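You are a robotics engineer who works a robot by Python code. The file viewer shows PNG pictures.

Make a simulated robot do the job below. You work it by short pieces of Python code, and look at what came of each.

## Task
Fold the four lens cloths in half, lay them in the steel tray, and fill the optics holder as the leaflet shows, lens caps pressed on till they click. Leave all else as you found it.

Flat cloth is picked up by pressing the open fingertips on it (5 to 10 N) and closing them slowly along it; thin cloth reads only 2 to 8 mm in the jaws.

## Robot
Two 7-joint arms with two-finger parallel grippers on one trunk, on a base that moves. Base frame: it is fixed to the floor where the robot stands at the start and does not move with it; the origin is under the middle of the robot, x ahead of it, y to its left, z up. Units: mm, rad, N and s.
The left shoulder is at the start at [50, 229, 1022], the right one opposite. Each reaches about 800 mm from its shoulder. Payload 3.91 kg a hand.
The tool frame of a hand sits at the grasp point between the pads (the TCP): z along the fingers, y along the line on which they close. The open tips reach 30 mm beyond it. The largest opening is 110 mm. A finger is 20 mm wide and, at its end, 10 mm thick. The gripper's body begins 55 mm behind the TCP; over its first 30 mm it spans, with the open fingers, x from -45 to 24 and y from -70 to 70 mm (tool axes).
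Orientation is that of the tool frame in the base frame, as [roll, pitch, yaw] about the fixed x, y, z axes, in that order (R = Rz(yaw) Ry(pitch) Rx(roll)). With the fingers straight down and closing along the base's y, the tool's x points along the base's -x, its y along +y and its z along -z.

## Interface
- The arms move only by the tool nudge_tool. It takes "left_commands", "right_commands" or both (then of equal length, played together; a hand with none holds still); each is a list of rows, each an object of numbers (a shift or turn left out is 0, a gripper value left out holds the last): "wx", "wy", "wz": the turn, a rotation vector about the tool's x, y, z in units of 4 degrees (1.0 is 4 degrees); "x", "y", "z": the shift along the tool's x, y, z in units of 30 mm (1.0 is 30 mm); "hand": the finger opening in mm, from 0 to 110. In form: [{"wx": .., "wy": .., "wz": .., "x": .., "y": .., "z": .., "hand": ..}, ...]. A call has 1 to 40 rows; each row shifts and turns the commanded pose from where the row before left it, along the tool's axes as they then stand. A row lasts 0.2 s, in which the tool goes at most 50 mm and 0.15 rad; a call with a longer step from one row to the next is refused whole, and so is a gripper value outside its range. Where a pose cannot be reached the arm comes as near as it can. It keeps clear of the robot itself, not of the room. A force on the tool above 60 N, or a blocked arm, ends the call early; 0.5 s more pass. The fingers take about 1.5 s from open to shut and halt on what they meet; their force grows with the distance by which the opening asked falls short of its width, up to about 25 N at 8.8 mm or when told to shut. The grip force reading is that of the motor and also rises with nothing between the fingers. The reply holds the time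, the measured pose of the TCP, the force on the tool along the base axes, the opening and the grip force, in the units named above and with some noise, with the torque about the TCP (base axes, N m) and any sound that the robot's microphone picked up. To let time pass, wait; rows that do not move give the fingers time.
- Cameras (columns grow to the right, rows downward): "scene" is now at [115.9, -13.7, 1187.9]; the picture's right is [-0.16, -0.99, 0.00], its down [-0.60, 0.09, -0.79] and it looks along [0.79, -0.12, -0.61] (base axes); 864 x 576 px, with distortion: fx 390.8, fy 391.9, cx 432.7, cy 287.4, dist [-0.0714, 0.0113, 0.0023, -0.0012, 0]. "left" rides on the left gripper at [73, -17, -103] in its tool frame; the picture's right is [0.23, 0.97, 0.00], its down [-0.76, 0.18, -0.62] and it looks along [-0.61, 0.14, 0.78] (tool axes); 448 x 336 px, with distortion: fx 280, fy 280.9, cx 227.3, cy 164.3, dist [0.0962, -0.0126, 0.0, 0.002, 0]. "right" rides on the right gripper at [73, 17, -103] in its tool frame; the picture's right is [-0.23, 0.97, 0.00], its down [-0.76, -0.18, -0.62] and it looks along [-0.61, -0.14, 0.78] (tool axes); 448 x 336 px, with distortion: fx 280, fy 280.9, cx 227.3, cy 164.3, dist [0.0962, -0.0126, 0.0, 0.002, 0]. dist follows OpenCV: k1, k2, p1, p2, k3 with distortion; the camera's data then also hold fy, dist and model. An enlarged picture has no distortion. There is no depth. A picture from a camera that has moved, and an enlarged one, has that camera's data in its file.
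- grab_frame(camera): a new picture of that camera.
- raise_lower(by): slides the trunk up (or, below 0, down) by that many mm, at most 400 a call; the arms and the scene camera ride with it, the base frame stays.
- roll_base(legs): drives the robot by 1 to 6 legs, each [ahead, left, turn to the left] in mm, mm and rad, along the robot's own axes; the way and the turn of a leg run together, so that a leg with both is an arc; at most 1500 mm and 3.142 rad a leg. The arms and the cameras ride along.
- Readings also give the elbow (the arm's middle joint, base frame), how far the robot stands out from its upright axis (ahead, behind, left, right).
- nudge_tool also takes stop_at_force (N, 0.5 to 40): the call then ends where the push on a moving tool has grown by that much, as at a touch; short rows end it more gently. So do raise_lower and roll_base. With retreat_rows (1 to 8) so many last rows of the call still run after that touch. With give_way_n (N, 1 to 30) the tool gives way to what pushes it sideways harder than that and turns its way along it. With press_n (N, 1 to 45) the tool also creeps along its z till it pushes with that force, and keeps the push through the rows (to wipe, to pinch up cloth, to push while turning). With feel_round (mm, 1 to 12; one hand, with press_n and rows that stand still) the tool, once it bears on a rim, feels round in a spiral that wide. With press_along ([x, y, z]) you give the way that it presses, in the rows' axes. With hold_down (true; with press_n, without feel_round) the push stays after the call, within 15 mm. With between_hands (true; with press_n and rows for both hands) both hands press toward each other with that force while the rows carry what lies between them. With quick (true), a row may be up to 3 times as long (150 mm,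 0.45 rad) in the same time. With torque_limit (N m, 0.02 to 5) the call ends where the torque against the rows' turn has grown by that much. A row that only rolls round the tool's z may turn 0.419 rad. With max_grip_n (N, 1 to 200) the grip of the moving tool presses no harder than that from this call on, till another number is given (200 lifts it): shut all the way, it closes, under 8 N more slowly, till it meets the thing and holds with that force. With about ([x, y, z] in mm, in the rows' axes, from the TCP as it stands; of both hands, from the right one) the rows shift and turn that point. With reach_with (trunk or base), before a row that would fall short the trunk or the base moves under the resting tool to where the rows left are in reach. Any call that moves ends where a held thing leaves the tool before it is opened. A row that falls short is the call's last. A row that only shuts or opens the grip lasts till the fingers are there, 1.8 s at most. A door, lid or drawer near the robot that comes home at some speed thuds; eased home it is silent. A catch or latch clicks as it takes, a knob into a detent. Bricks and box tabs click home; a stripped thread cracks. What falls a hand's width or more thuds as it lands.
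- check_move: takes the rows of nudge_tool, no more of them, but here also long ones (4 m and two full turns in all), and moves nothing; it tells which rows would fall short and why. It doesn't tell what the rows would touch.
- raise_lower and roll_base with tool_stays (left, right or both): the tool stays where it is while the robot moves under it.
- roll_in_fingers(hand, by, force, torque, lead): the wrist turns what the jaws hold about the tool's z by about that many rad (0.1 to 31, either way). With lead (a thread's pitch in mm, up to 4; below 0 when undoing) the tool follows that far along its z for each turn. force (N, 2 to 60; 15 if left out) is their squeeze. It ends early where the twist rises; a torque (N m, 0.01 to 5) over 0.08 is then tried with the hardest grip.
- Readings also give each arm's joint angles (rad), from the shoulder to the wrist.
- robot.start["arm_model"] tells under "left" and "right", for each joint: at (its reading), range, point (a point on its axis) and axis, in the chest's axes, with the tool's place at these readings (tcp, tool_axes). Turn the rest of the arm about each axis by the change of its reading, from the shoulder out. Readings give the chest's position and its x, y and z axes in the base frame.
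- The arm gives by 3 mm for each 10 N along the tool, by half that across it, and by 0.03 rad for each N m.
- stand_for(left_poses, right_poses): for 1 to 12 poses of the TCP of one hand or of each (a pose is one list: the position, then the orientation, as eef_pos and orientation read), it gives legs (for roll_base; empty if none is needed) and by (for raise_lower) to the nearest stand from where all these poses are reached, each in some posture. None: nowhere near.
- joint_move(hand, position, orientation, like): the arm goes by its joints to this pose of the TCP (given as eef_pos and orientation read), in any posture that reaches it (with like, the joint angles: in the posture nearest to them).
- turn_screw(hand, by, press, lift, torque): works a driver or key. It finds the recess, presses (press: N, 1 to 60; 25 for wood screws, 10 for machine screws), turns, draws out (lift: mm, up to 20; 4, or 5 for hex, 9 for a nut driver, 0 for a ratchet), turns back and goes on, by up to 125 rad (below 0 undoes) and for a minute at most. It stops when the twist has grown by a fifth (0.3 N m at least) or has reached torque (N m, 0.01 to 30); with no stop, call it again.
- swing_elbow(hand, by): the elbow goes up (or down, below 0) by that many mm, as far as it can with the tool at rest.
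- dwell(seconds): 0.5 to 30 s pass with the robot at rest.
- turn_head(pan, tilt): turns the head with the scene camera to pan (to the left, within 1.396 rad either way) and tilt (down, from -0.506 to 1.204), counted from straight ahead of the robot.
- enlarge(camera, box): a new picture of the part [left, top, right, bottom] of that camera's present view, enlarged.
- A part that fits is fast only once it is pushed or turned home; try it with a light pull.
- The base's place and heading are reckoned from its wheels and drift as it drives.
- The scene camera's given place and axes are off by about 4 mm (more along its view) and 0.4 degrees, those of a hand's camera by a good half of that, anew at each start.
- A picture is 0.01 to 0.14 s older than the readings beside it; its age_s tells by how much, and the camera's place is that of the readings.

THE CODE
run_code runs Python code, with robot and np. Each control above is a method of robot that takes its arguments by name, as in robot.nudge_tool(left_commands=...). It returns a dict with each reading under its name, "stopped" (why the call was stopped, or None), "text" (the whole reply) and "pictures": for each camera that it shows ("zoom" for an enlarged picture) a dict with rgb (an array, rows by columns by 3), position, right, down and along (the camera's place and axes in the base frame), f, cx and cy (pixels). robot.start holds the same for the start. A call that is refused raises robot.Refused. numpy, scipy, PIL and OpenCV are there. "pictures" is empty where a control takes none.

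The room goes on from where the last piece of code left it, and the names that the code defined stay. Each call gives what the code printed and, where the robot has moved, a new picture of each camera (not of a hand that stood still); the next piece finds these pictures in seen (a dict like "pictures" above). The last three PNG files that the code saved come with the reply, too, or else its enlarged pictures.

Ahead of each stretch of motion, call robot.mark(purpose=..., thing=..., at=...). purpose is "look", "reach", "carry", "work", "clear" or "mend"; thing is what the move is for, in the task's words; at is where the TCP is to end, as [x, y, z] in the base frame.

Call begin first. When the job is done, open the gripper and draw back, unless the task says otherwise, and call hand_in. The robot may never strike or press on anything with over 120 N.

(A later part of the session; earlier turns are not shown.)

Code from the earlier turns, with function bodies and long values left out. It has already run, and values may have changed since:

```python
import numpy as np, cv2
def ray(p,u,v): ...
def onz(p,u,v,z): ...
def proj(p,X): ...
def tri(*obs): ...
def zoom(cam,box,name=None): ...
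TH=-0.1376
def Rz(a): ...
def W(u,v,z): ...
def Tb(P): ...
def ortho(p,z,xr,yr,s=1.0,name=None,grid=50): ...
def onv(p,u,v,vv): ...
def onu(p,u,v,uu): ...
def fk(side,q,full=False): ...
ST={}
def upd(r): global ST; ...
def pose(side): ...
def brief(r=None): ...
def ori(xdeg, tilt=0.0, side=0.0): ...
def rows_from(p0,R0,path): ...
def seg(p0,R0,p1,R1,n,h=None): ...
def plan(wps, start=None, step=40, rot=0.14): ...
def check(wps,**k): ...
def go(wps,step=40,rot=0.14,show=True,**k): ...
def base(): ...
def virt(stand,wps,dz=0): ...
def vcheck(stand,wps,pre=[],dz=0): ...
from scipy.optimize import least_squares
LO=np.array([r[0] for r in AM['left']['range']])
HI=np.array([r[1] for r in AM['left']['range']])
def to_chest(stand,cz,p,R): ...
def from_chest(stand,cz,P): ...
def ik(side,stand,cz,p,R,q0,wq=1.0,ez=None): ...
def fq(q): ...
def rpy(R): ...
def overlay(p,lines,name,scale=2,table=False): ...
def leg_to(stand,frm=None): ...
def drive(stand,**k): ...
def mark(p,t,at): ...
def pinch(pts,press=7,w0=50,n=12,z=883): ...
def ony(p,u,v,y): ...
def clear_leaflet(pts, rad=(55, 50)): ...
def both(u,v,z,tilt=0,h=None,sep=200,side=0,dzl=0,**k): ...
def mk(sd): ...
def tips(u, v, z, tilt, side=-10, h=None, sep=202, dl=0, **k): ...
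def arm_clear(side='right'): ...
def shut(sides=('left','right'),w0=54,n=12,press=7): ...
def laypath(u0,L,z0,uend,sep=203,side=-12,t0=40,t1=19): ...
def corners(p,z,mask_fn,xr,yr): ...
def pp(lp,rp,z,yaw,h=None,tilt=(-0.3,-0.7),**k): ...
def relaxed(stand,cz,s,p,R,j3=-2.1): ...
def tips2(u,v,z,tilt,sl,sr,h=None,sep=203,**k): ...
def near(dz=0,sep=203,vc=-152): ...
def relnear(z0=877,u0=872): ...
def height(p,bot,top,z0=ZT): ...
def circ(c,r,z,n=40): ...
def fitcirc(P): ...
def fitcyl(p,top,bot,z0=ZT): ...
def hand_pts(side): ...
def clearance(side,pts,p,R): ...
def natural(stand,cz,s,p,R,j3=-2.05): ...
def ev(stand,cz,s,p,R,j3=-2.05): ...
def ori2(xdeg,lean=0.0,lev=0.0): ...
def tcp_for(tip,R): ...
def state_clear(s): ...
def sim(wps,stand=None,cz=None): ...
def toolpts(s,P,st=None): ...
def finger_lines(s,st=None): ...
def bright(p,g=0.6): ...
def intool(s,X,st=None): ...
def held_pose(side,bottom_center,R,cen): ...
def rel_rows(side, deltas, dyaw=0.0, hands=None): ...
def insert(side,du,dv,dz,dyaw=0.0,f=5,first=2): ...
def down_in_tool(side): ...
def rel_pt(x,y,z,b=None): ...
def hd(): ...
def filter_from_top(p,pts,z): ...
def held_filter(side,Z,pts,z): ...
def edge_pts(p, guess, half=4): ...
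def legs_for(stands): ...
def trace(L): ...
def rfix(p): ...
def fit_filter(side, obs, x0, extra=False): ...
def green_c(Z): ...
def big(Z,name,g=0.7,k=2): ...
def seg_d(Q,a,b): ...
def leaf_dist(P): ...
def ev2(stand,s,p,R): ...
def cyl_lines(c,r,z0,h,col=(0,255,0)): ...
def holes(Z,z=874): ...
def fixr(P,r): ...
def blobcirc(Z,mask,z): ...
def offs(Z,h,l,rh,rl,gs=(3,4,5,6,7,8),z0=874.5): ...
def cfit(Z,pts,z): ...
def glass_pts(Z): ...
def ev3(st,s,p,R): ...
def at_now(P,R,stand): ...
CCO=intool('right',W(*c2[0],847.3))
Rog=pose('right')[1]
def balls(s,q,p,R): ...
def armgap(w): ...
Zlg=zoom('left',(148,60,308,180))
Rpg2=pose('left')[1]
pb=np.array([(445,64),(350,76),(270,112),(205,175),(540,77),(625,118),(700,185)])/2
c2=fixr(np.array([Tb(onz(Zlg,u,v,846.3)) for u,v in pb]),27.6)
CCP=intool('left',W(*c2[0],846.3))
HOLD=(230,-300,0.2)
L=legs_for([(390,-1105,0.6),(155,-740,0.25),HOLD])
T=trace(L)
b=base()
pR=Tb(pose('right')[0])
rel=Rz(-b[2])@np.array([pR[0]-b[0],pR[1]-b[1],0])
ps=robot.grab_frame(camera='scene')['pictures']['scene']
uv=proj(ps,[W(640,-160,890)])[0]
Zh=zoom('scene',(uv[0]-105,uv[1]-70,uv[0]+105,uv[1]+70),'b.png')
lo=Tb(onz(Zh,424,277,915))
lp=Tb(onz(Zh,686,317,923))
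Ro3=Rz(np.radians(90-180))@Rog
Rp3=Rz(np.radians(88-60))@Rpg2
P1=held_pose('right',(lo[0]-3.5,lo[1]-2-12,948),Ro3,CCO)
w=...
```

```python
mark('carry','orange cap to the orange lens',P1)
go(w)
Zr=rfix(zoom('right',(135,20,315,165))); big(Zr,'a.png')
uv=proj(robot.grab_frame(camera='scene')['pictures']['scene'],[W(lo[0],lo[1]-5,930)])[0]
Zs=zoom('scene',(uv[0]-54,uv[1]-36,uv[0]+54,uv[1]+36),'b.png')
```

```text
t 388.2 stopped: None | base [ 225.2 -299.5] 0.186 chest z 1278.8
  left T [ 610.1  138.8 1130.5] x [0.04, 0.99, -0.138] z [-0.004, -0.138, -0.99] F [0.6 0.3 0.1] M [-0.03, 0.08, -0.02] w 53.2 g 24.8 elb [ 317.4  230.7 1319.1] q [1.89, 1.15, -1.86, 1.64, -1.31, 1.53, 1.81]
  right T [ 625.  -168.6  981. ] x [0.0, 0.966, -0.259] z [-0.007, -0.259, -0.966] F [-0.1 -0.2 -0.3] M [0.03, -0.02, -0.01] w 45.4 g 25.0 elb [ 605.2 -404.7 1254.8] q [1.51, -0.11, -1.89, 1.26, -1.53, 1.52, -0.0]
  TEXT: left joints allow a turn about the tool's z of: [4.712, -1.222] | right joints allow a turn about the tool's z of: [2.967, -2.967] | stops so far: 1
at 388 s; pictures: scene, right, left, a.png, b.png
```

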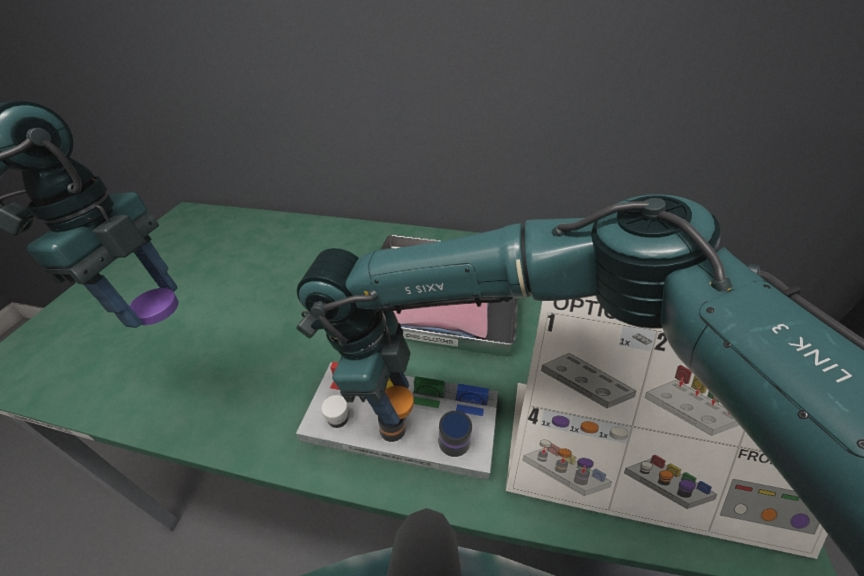

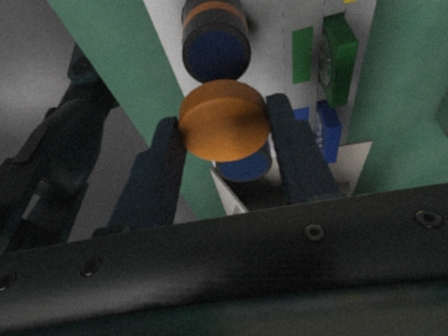

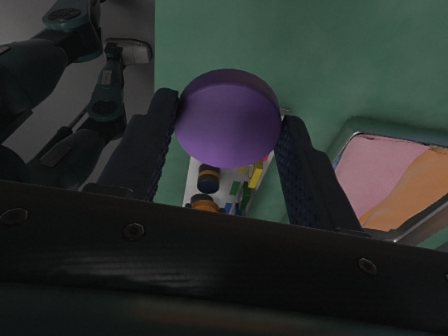

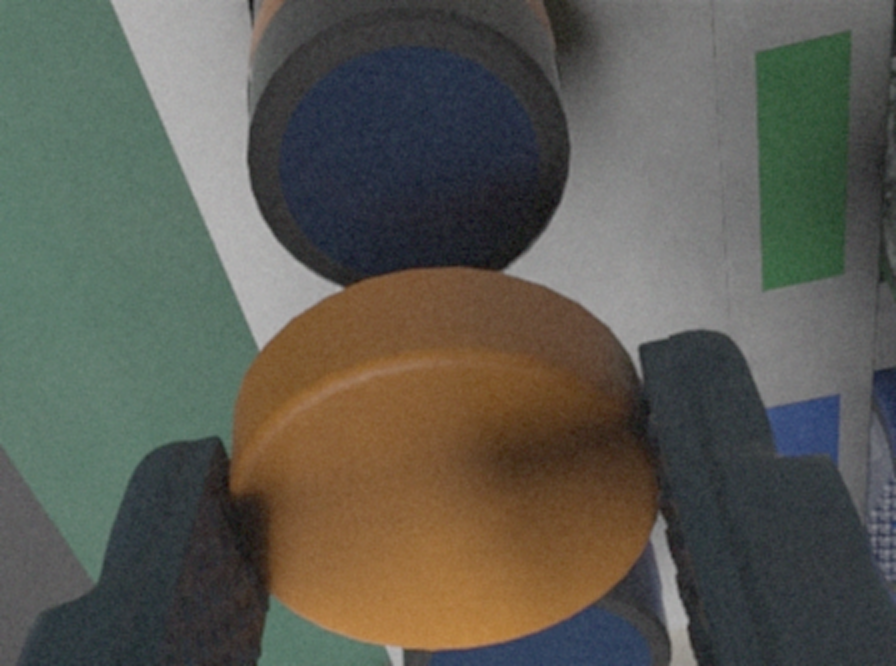

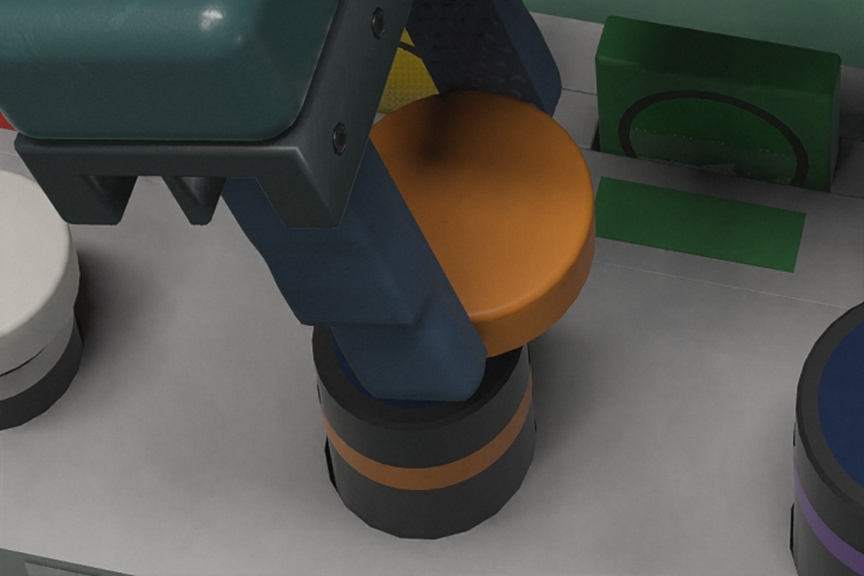

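```python
gR=np.array([(279,165),(295,105),(340,62),(410,46),(480,66),(525,115),(539,165),(525,215),(485,258),(300,228)])/2
ctR=np.array([(229,490),(240,550),(275,602),(350,638),(440,649),(530,633),(605,595),(650,540),(662,490)])/2
cbR=np.array([(232,425),(255,355),(310,303),(380,273),(450,266),(530,281),(595,318),(635,375)])/2
ctS=np.array([(372,132),(395,110),(430,96),(475,90),(520,98),(560,122),(585,160),(595,205)])
cbS=np.array([(595,230),(588,275),(565,315),(530,343),(490,357)])
def cf(Z,pts,z,r): 
    P=np.array([Tb(onz(Z,u,v,z)) for u,v in pts]); c,e=fixr(P,r); return c.round(1),round(float(e),2),round(float(fitcirc(P)[1]),1)
for z in(912,915,918): print('lens',z,cfit(Zr,gR,z),Tb(onz(Zh,424,277,z)))
for z in(946,949,952): print('cap bottom',z,'R',cf(Zr,cbR,z,23.6),cf(Zr,ctR,z+11,23.6),'S',cf(Zs,cbS,z,23.6),cf(Zs,ctS,z+11,23.6))
overlay(bright(Zs,0.7),[(circ(lo,20,915),(0,255,0)),(circ(lo,20,913),(255,0,0)),(circ(lo,20.7,874.5),(0,255,0))],'b.png',1,True)
overlay(bright(Zh,0.7),[(circ(lo,20,915),(0,255,0)),(circ(lo,20.7,874.5),(0,255,0)),(circ(lp,24,923),(0,255,0)),(circ(lp,24.7,874.5),(0,255,0))],'a.png',2,True)
```

```text
lens 912 (array([ 624.6, -163.2]), np.float64(16.412662942501154)) [ 630.2 -159.4  912. ]
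lens 915 (array([ 625. , -161.3]), np.float64(16.083467114026217)) [ 628.5 -160.1  915. ]
lens 918 (array([ 625.4, -159.4]), np.float64(15.754271285535237)) [ 626.8 -160.7  918. ]
cap bottom 946 R (array([ 623.8, -175.8]), 0.5, 24.2) (array([ 623.1, -180.5]), 1.71, 24.9) S (array([ 628.6, -171.5]), 0.16, 23.1) (array([ 629.9, -171.5]), 0.6, 23.2)
cap bottom 949 R (array([ 624.2, -173.8]), 0.11, 23.6) (array([ 623.9, -176.6]), 0.83, 24.2) S (array([ 626.8, -172. ]), 0.18, 22.9) (array([ 627.9, -172.1]), 0.67, 23.1)
cap bottom 952 R (array([ 624.7, -171.8]), 0.42, 22.9) (array([ 624.7, -172.6]), 0.41, 23.5) S (array([ 625.1, -172.5]), 0.2, 22.8) (array([ 625.9, -172.8]), 0.75, 22.9)
at 388 s; pictures: b.png, a.png
```

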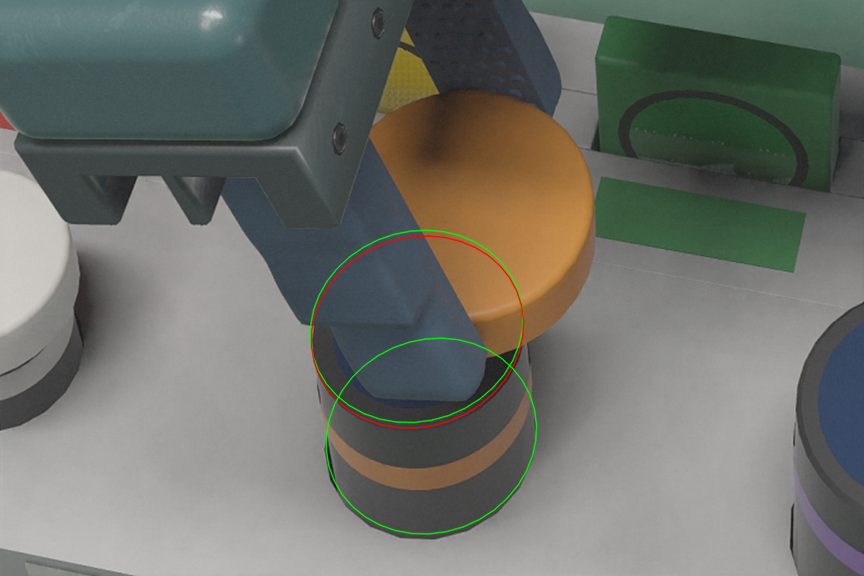

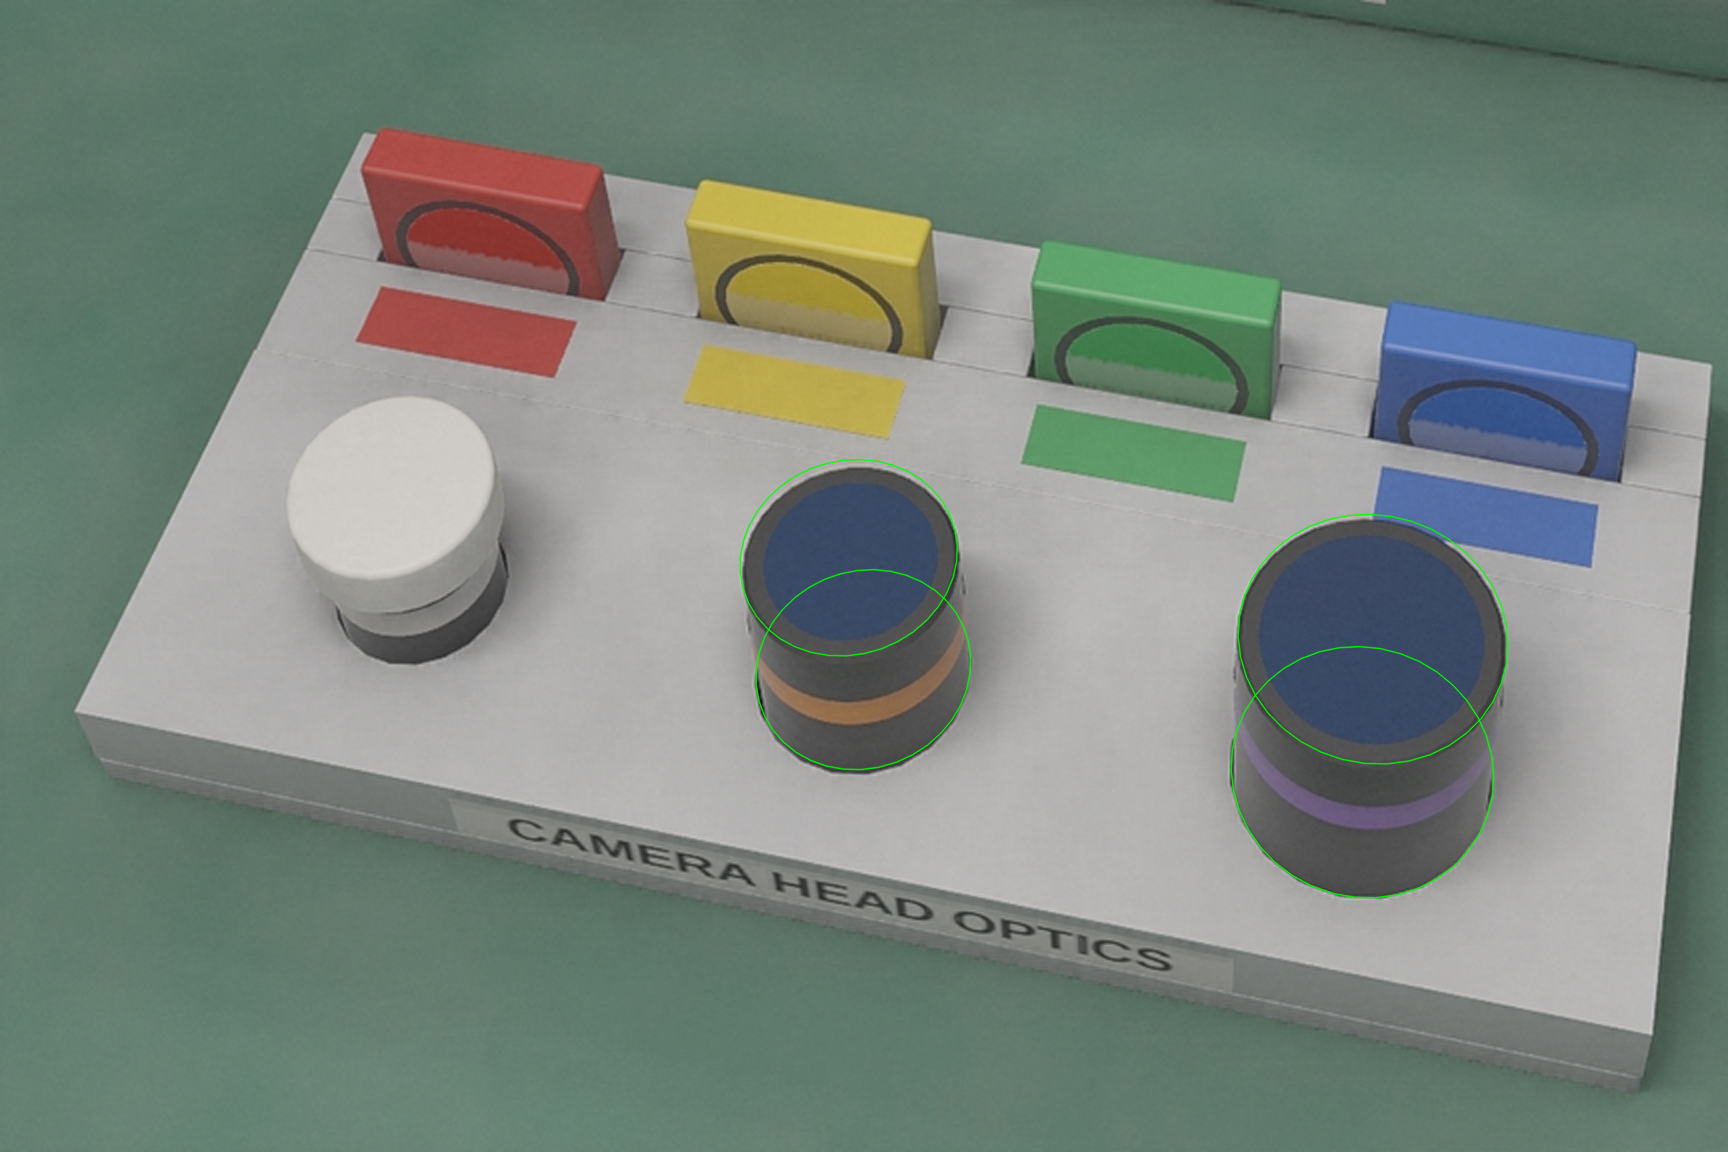

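```python
im=Zh['rgb']; 
def glass_near(Z,c):
    im=cv2.GaussianBlur(Z['rgb'],(0,0),0.8).astype(int); m=((im[...,2]-im[...,0])>14)&(im[...,1]<im[...,2]*0.75)
    cs,_=cv2.findContours(m.astype(np.uint8),cv2.RETR_EXTERNAL,cv2.CHAIN_APPROX_NONE)
    cs=[k for k in cs if cv2.pointPolygonTest(k,(float(c[0]),float(c[1])),False)>0]; return cs[0][::2,0,:]
print(cfit(Zh,glass_near(Zh,(424,280)),915),cfit(Zh,glass_near(Zh,(686,317)),923))
pR0=Tb(pose('right')[0]); tgt=pR0+[0.7,11.8,-32]
mark('carry','orange cap to the orange lens',tgt)
go([dict(right=(tgt+[0,-1,10],Ro3,None),step=15),dict(right=(tgt,Ro3,None),step=6)])
d=Tb(pose('right')[0])-pR0; print(d)
Zr2=rfix(zoom('right',(150,35,300,150)))
Zs2=zoom('scene',(uv[0]-54,uv[1]-30,uv[0]+54,uv[1]+42))
cc=np.array([626.8,-172.3,950])+d
overlay(bright(Zs2,0.7),[(circ(cc,23,cc[2]),(0,255,0)),(circ(cc,23,cc[2]+11),(0,255,0)),(circ((627.6,-160.6),20.7,874.5),(255,0,0))],'b.png',1,True)
cr=np.array([624.6,-172.3,951.5])+d
overlay(bright(Zr2,0.7),[(circ(cr,23.1,cr[2]),(0,255,0)),(circ((625.1,-160.8),20.7,875.3),(255,0,0))],'a.png',2,True)
```

```text
(array([ 627.6, -160.7]), np.float64(15.676543327473391)) (array([ 625.7, -257.6]), np.float64(19.729126338282857))
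t 389.4 stopped: None | base [ 225.2 -299.5] 0.186 chest z 1278.8
  left T [ 610.1  138.8 1130.5] x [0.04, 0.99, -0.138] z [-0.004, -0.138, -0.99] F [0.8 0.3 0. ] M [-0.05, 0.11, -0.02] w 53.2 g 24.7 elb [ 317.4  230.7 1319.1] q [1.89, 1.15, -1.86, 1.64, -1.31, 1.53, 1.81]
  right T [ 624.7 -156.7  949. ] x [-0.002, 0.966, -0.259] z [-0.004, -0.259, -0.966] F [ 0.  -0.2 -0.6] M [0.02, -0.01, -0.01] w 45.4 g 25.1 elb [ 596. -389. 1234.] q [1.45, -0.17, -1.92, 1.16, -1.56, 1.49, -0.03]
  TEXT: right joints allow a turn about the tool's z of: [2.967, -2.967] | stops so far: 1
[ -0.3  11.9 -32. ]
at 389 s; pictures: scene, right, b.png, a.png
```

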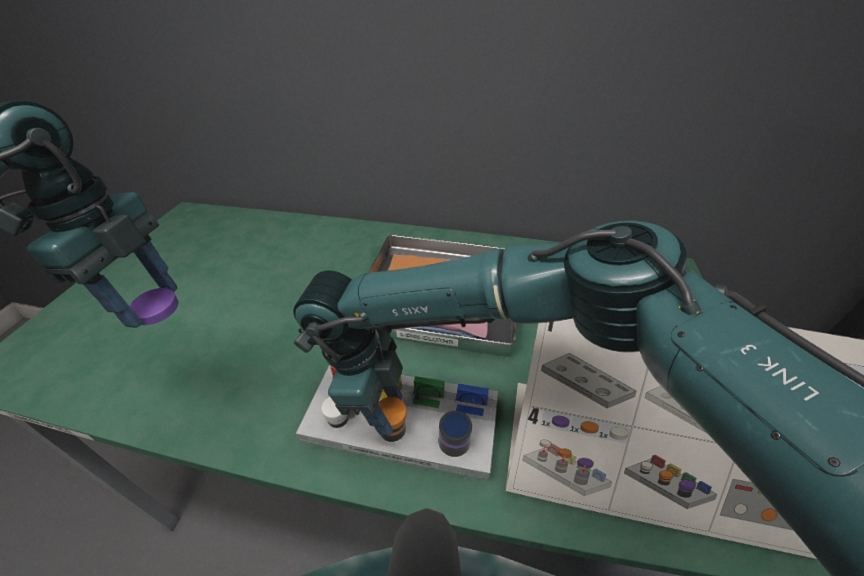

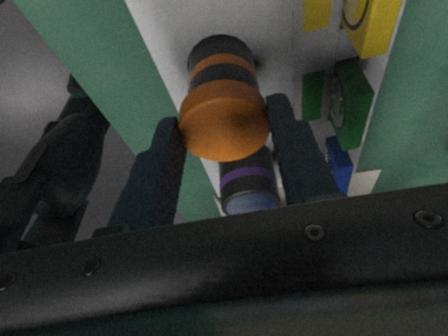

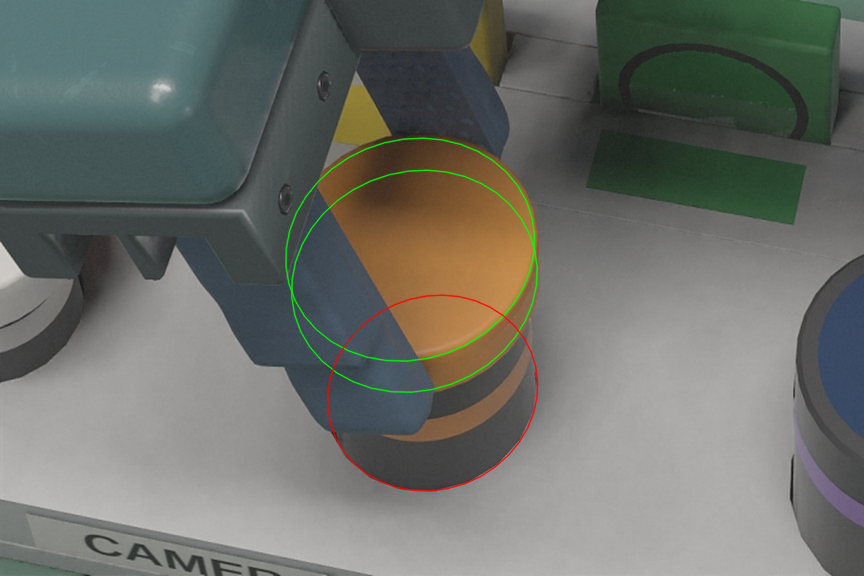

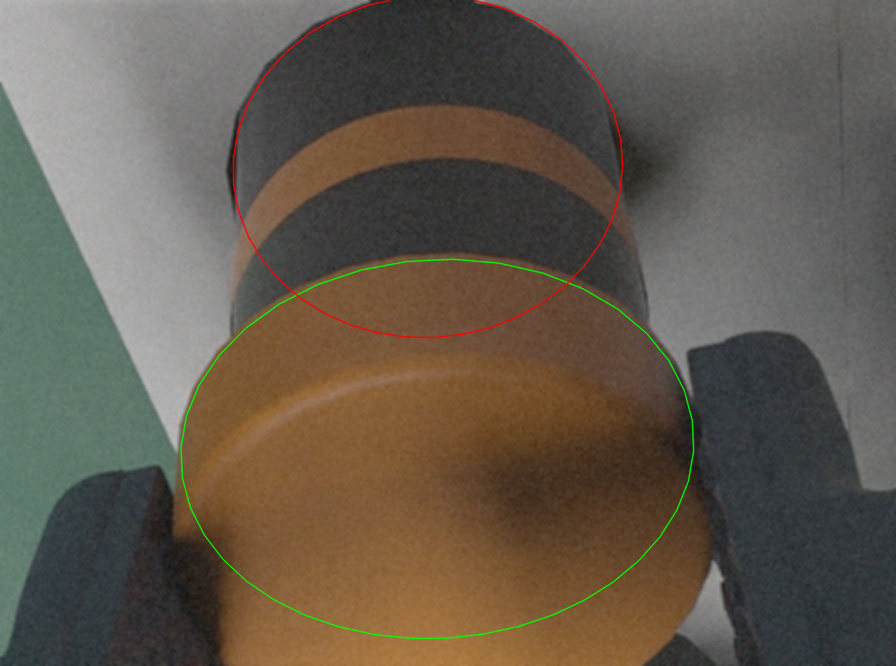

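```python
def cap_on(side,name,du,dv,force=20):
    p0=Tb(pose(side)[0])
    mark('work','press the %s cap on the %s lens'%(name,name),p0+[du,dv,-12])
    ds=[(du,dv,-z) for z in (1.5,3,5,7,9,10.5,12,13.5,15,16.5)]
    r=upd(robot.nudge_tool(**rel_rows(side,ds),stop_at_force=6)); p1=Tb(pose(side)[0]); print('slid',p1-p0,r['stopped'],[l for l in r['text'].split('\n') if 'heard' in l])
    if p0[2]-p1[2]<7.5: brief(); return False
    r=upd(robot.nudge_tool(**{side+'_commands':[{}]*6},press_n=force,press_along=down_in_tool(side))); brief(); print('pressed',Tb(pose(side)[0])-p1)
    return 'heard' in r['text']
ok=cap_on('right','orange',0.3,0); print(ok)
Zr3=rfix(zoom('right',(150,35,300,150))); big(Zr3,'a.png')
Zs3=zoom('scene',(uv[0]-54,uv[1]-30,uv[0]+54,uv[1]+42),'b.png')
```

```text
slid [  0.9   0.4 -10.2] stopped in row 9 (right hand): the force on the tool changed by as much as was asked; the commanded pose now lies on the row's line, as far along as the tool got []
t 393.1 stopped: None | base [ 225.2 -299.5] 0.186 chest z 1278.7
  left T [ 608.9  138.1 1131. ] x [0.04, 0.99, -0.138] z [-0.004, -0.138, -0.99] F [ 0.4 -0.   0.1] M [-0.01, 0.06, -0.02] w 53.2 g 24.6 elb [ 317.4  230.7 1319.1] q [1.89, 1.15, -1.86, 1.64, -1.31, 1.53, 1.81]
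  right T [ 625.7 -156.1  937.8] x [0.0, 0.962, -0.274] z [-0.005, -0.274, -0.962] F [-0.8 -3.3 18.3] M [-0.12, 0.12, -0.01] w 45.4 g 25.2 elb [ 592.  -382.5 1226. ] q [1.42, -0.2, -1.94, 1.1, -1.57, 1.48, -0.05]
  TEXT: right joints allow a turn about the tool's z of: [2.967, -2.793] | heard: snap | stops so far: 1
pressed [ 0.1  0.1 -1. ]
True
at 393 s; pictures: scene, right, a.png, b.png
```

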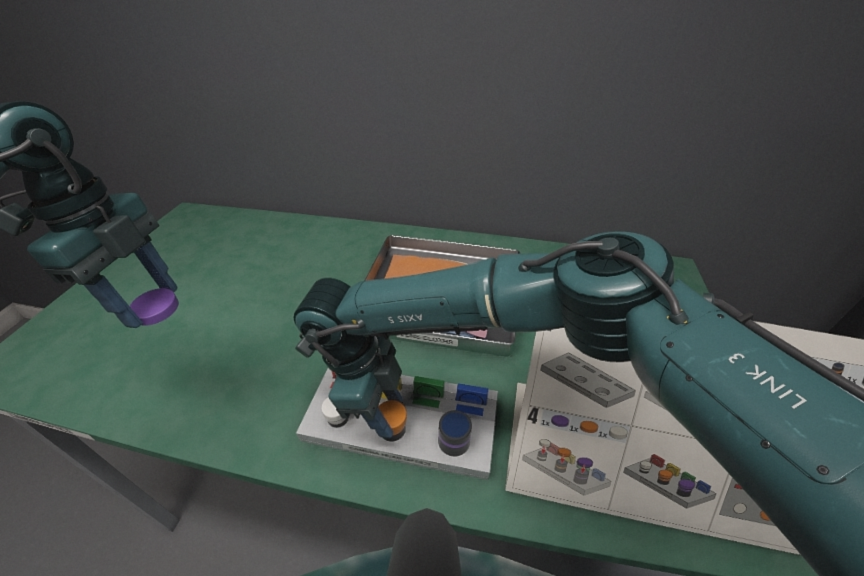

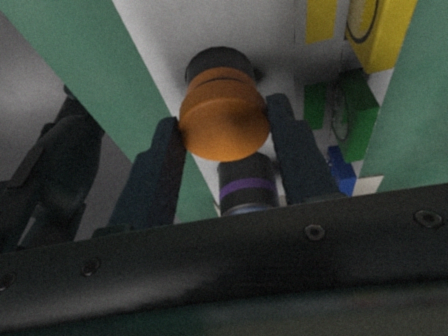

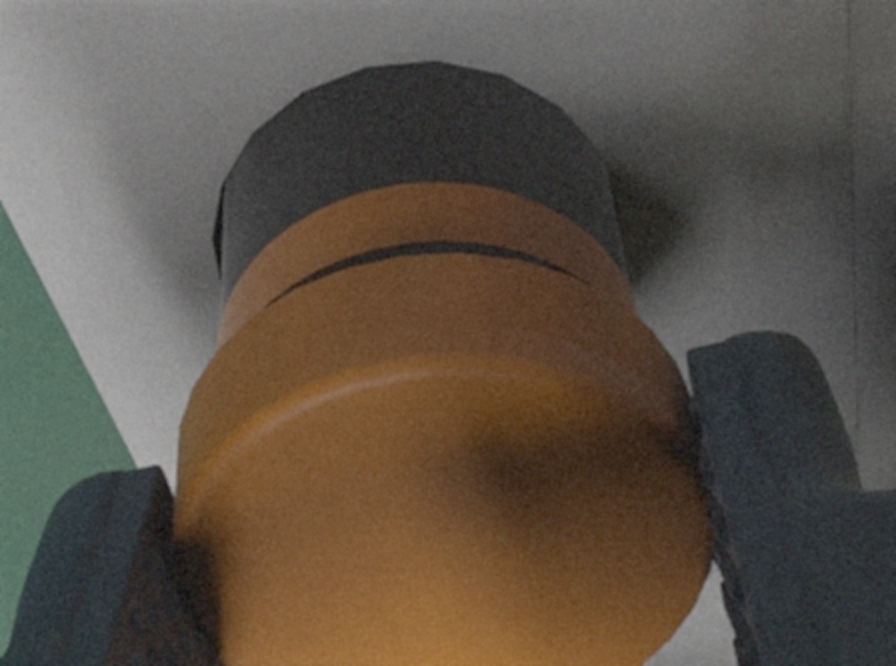

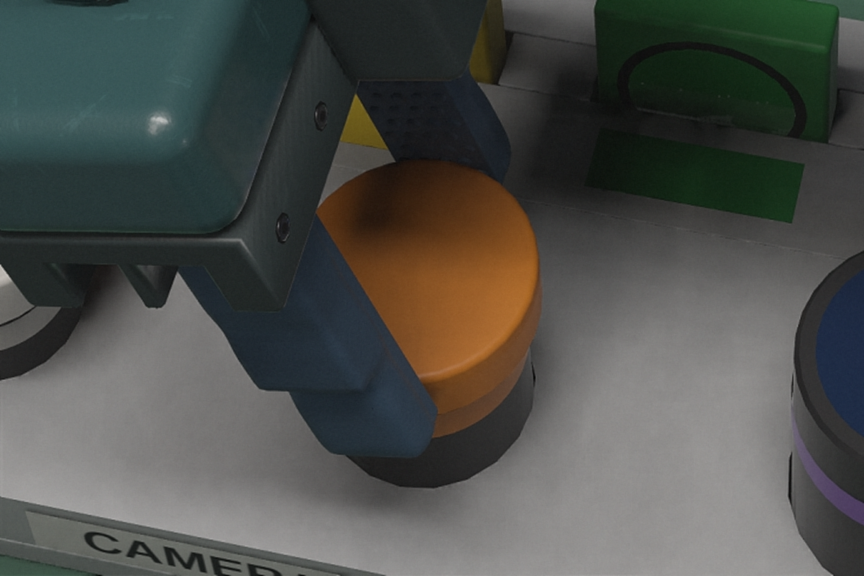

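```python
p2=Tb(pose('right')[0])
mark('work','light pull on the orange cap',p2+[0,0,4])
r=upd(robot.nudge_tool(**rel_rows('right',[(0,0,4),(0,0,8),(0,0,11),(0,0,11)]))); brief(); print(Tb(pose('right')[0])-p2)
Zr4=rfix(zoom('right',(150,35,300,150))); big(Zr4,'a.png')
pR=Tb(pose('right')[0])
P2=held_pose('left',(lp[0]-1.5,lp[1]+2-6,923+36),Rp3,CCP); print(P2)
w=[dict(right=((640,-175,1100),ori2(95,-12),66)),dict(right=((640,-400,1235),ori2(90,-5),66),left=((612,60,1110),Rp3,None)),dict(right=((620,-560,1240),ori2(90,0),66),left=((620,-200,1060),Rp3,None)),dict(left=(P2,Rp3,None),step=30)]
print(armgap(w)); sim(w); r=check(w)
```

```text
t 394.2 stopped: None | base [ 225.2 -299.5] 0.186 chest z 1278.8
  left T [ 610.1  138.8 1131. ] x [0.04, 0.99, -0.138] z [-0.004, -0.138, -0.99] F [ 0.4 -0.2  0.2] M [0.02, 0.05, -0.01] w 53.2 g 24.7 elb [ 317.4  230.7 1319.1] q [1.89, 1.15, -1.86, 1.64, -1.31, 1.53, 1.81]
  right T [ 625.6 -156.3  940.1] x [0.0, 0.964, -0.268] z [-0.004, -0.268, -0.963] F [ 0.1 -0.4 -1.8] M [0.06, 0.01, -0.02] w 45.4 g 25.0 elb [ 593.6 -385.2 1229. ] q [1.43, -0.19, -1.93, 1.13, -1.57, 1.48, -0.04]
  TEXT: right joints allow a turn about the tool's z of: [2.967, -2.967] | stops so far: 1
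[-0.1 -0.1  2.3]
[ 624.7 -256.6  990.4]
[[138, 128, 113, 106, 108], [144, 180, 217, 252, 290], [276, 264, 253, 243, 232], [226, 221, 217, 214, 212]]
right ['e0 j4 1.38 j7 -0.1 cl(139, 169)', 'e0 j4 1.94 j7 -0.2 cl(167, 208)', 'e0 j4 2.09 j7 -0.5 cl(176, 218)']
22 rows: every row is in reach
at 394 s; pictures: scene, a.png
```

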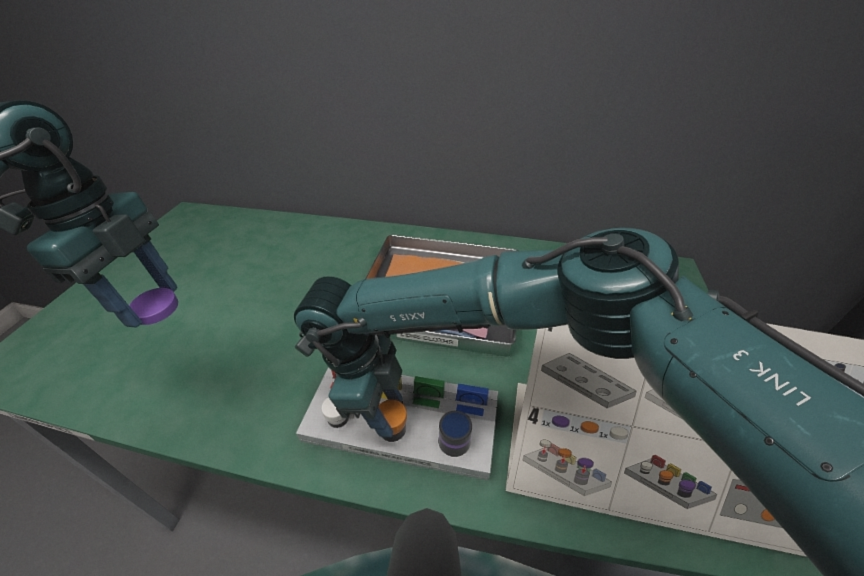

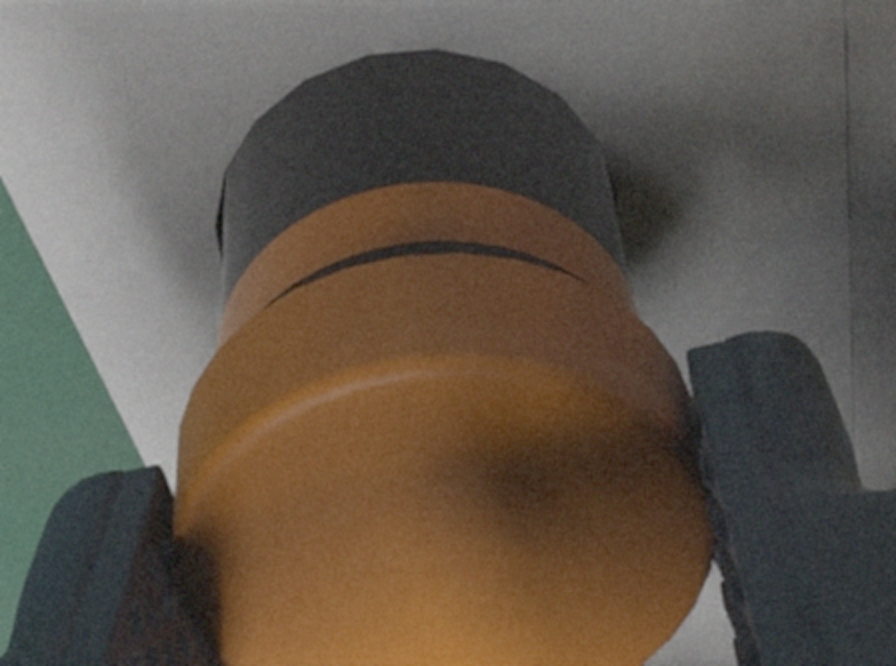

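```python
w=[dict(right=((632,-170,1090),ori2(90,-12),66)),dict(right=((635,-320,1215),ori2(90,-6),66),left=((612,70,1110),Rp3,None)),dict(right=((620,-480,1235),ori2(90,0),66),left=((620,-190,1060),Rp3,None)),dict(left=(P2,Rp3,None),step=30)]
print(armgap(w)); sim([dict(left=k['left']) for k in w[1:]])
mark('clear','orange cap',pR+[0,3,30])
go([dict(right=(pR+[0,0,-2.2],None,None),n=1),dict(right=(None,None,None),n=1),dict(right=(None,None,62),n=1),dict(right=(pR+[0,3,30],None,64),n=2)],show=False)
mark('carry','purple cap to the purple lens',P2)
go(w); print(state_clear('left'))
Zl=zoom('left',(128,20,328,170)); big(Zl,'a.png')
uv=proj(robot.grab_frame(camera='scene')['pictures']['scene'],[W(lp[0],lp[1],940)])[0]
Zs=zoom('scene',(uv[0]-60,uv[1]-40,uv[0]+60,uv[1]+40),'b.png')
```

```text
[[138, 129, 113, 103, 102], [123, 146, 170, 191, 215], [203, 193, 186, 176, 164], [158, 153, 149, 148, 148]]
left ['e0 j4 1.78 j7 2.0 cl(370, 411)', 'e0 j4 1.84 j7 2.7 cl(110, 164)', 'e0 j4 1.68 j7 2.8 cl(35, 88)']
t 400.7 stopped: None | base [ 225.2 -299.5] 0.186 chest z 1278.5
  left T [ 624.2 -256.4  989.6] x [0.042, 0.989, -0.14] z [-0.001, -0.14, -0.99] F [-0.   0.2  0.1] M [-0.03, 0.02, -0.01] w 53.2 g 24.9 elb [ 525.1   35.3 1276.9] q [1.59, 0.2, -1.91, 1.67, -1.54, 1.1, 2.79]
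  right T [ 619.9 -481.  1233.1] x [-0.003, 1.0, 0.002] z [-0.006, 0.002, -1.0] F [ 0.1 -0.6 -0.3] M [0.1, 0.01, -0.01] w 66.4 g 0.0 elb [ 513.4 -747.6 1336. ] q [1.92, 1.09, -1.47, 2.1, -1.2, 1.84, -0.32]
  TEXT: left joints allow a turn about the tool's z of: [5.76, -0.175] | right joints allow a turn about the tool's z of: [3.316, -2.618] | stops so far: 1
(35, 88)
at 401 s; pictures: scene, right, left, a.png, b.png
```

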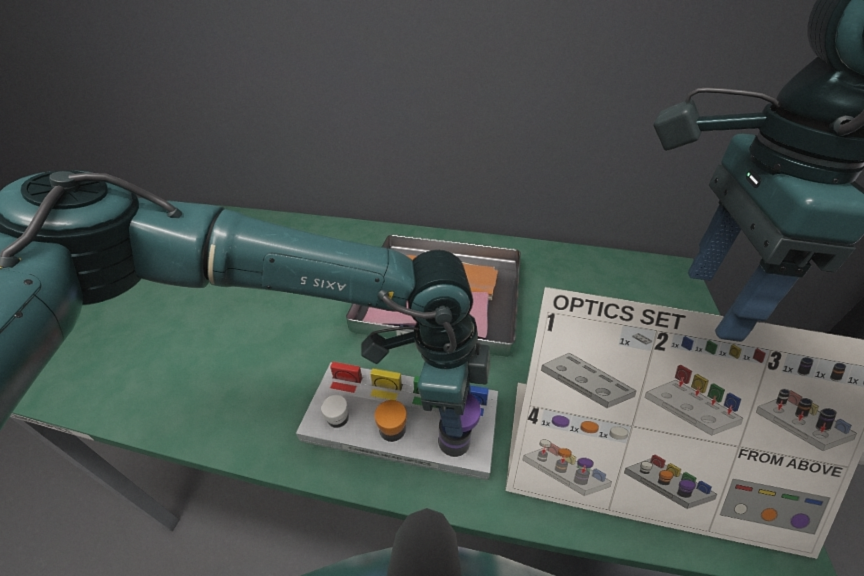

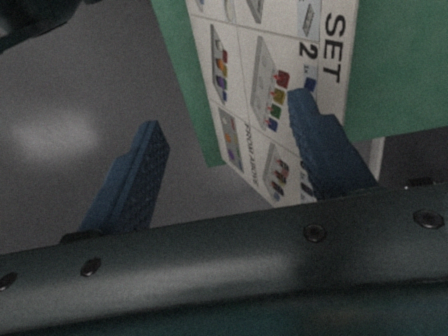

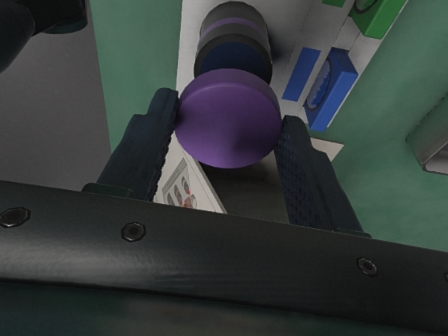

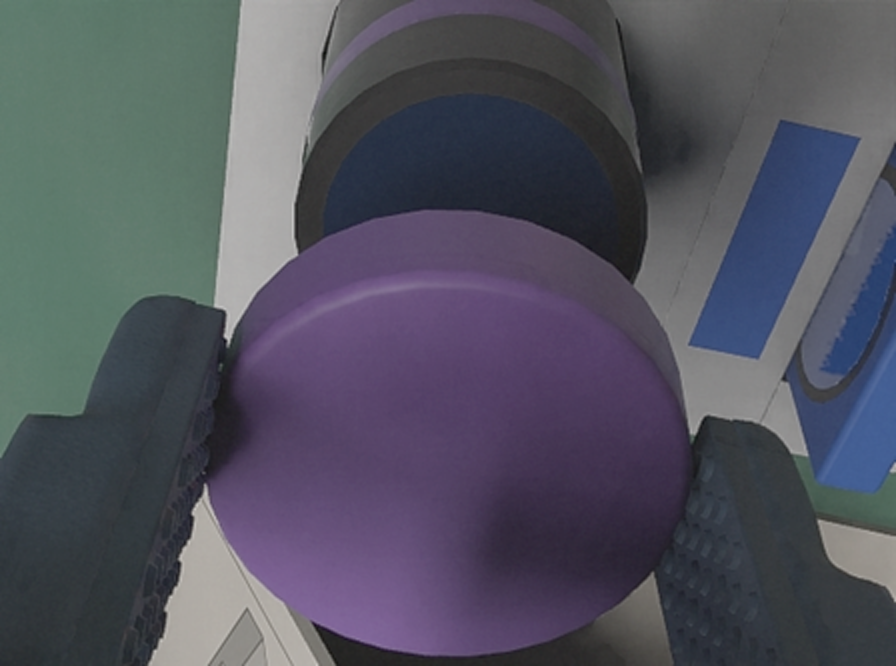

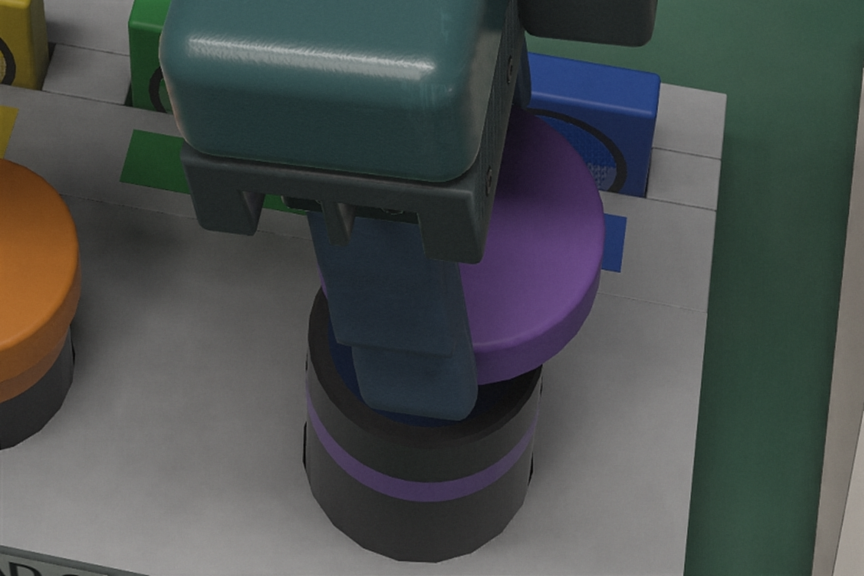

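```python
gL=np.array([(323,225),(333,175),(365,128),(415,101),(470,94),(530,104),(580,135),(610,185),(617,235)])/2
cbL=np.array([(228,345),(255,292),(305,247),(370,218),(448,209),(530,220),(600,256),(650,310),(680,375)])/2
ctL=np.array([(208,490),(228,545),(275,600),(350,640),(445,656),(540,642),(615,602),(665,550),(690,485)])/2
ctS=np.array([(528,111),(560,132),(588,165),(603,205),(604,240)])
cbS=np.array([(600,275),(590,315),(565,350),(530,372),(500,382),(480,385)])
for z in(920,923,926): print('lens',z,cfit(Zl,gL,z))
for z in(955,958,961): print('cap bottom',z,'L',cf(Zl,cbL,z,27.1),cf(Zl,ctL,z+11.3,27.1),'S',cf(Zs,cbS,z,27.1),cf(Zs,ctS,z+11.3,27.1))
def capfit(Z,cb,ct,r,h=11.3,x0=None):
    def f(x):
        n=np.array([x[3],x[4],1.]); n/=np.linalg.norm(n); o=[]
        for pts,c in((cb,x[:3]),(ct,x[:3]+h*n)):
            for u,v in pts:
                a,d=ray(Z,u,v); a=Tb_(a); d=Tb_(d); P=a+d*((c-a)@n)/(d@n); o.append(np.linalg.norm(P-c)-r)
        return o
    s=least_squares(f,[*x0,0,0]); return s.x[:3].round(1),np.degrees(s.x[3:]).round(1),round(float(np.abs(s.fun).max()),2)
Tb_=lambda a: Rz(-TH)@np.array(a,float)
print('now',capfit(Zl,cbL,ctL,27.1,x0=(624,-262,958)))
print('at pick',capfit(Zlg,np.array([(445,64),(350,76),(270,112),(205,175),(540,77),(625,118),(700,185),(738,260)])/2,np.array([(145,415),(170,475),(225,545),(320,600),(440,619),(560,602),(650,562),(715,500),(750,410)])/2,27.1,x0=(1029,-673,846)))
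overlay(bright(Zs,0.7),[(circ((625.7,-257.6),24.7,874.5),(255,0,0)),(circ((625.7,-257.6),19.8,923),(0,255,0))],'b.png',1,True)
```

```text
lens 920 (array([ 625.2, -256.1]), np.float64(20.34367634703058))
lens 923 (array([ 624.9, -254.4]), np.float64(19.96460163248956))
lens 926 (array([ 624.6, -252.8]), np.float64(19.585526917959452))
cap bottom 955 L (array([ 624.1, -260.3]), 0.73, 28.0) (array([ 624.6, -264.4]), 1.4, 28.1) S (array([ 625.2, -263.1]), 0.17, 26.4) (array([ 626.9, -262.8]), 0.08, 26.5)
cap bottom 958 L (array([ 623.9, -259. ]), 0.3, 27.3) (array([ 624.1, -261. ]), 0.59, 27.3) S (array([ 623.5, -263. ]), 0.19, 26.2) (array([ 625. , -262.7]), 0.09, 26.3)
cap bottom 961 L (array([ 623.7, -257.6]), 0.38, 26.6) (array([ 623.5, -257.6]), 0.72, 26.6) S (array([ 621.8, -263. ]), 0.21, 26.1) (array([ 623. , -262.7]), 0.11, 26.2)
now (array([ 623.7, -258.7,  959.6]), array([0.9, 2.4]), 0.32)
at pick (array([1029.8, -671.5,  850.3]), array([1.6, 1.2]), 0.35)
at 401 s; pictures: b.png
```

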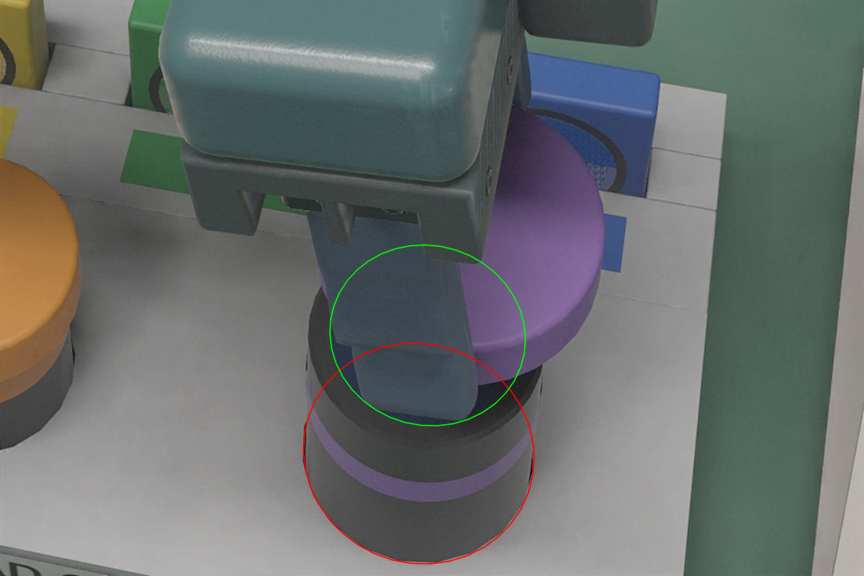

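```python
pL0=Tb(pose('left')[0]); tgt=pL0+[1.0,4.8,-31.7]
mark('carry','purple cap to the purple lens',tgt)
go([dict(left=(tgt+[0,0,10],Rp3,None),step=15),dict(left=(tgt,Rp3,None),step=6)]); print(state_clear('left'))
d=Tb(pose('left')[0])-pL0; print(d)
Zl2=zoom('left',(148,20,308,140))
Zs2=zoom('scene',(uv[0]-60,uv[1]-34,uv[0]+60,uv[1]+46))
cc=np.array([624.7,-262.4,957.7])+d
overlay(bright(Zs2,0.7),[(circ(cc,27.6,cc[2]),(0,255,0)),(circ(cc,27.6,cc[2]+11.3),(0,255,0)),(circ((625.7,-257.6),24.7,874.5),(255,0,0))],'b.png',1,True)
cr=np.array([624.0,-259.4,957.4])+d
overlay(bright(Zl2,0.7),[(circ(cr,27.6,cr[2]),(0,255,0)),(circ((624.9,-254.6),24.7,874.2),(255,0,0))],'a.png',2,True)
```

```text
t 401.9 stopped: None | base [ 225.2 -299.5] 0.186 chest z 1278.5
  left T [ 625.3 -252.1  958.1] x [0.031, 0.99, -0.141] z [-0.008, -0.14, -0.99] F [0.2 0.3 0.1] M [-0.05, 0.01, -0.01] w 53.2 g 25.5 elb [ 524.3   34.  1257.9] q [1.53, 0.2, -1.94, 1.63, -1.58, 1.06, 2.78]
  right T [ 619.9 -480.9 1233.1] x [-0.003, 1.0, 0.002] z [-0.006, 0.002, -1.0] F [ 0.3 -0.5 -0.4] M [0.09, 0.04, -0.02] w 66.4 g 0.0 elb [ 513.4 -747.6 1336. ] q [1.92, 1.09, -1.47, 2.1, -1.2, 1.84, -0.32]
  TEXT: left joints allow a turn about the tool's z of: [5.76, -0.175] | stops so far: 1
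(41, 80)
[  1.1   4.3 -31.5]
at 402 s; pictures: scene, left, b.png, a.png
```

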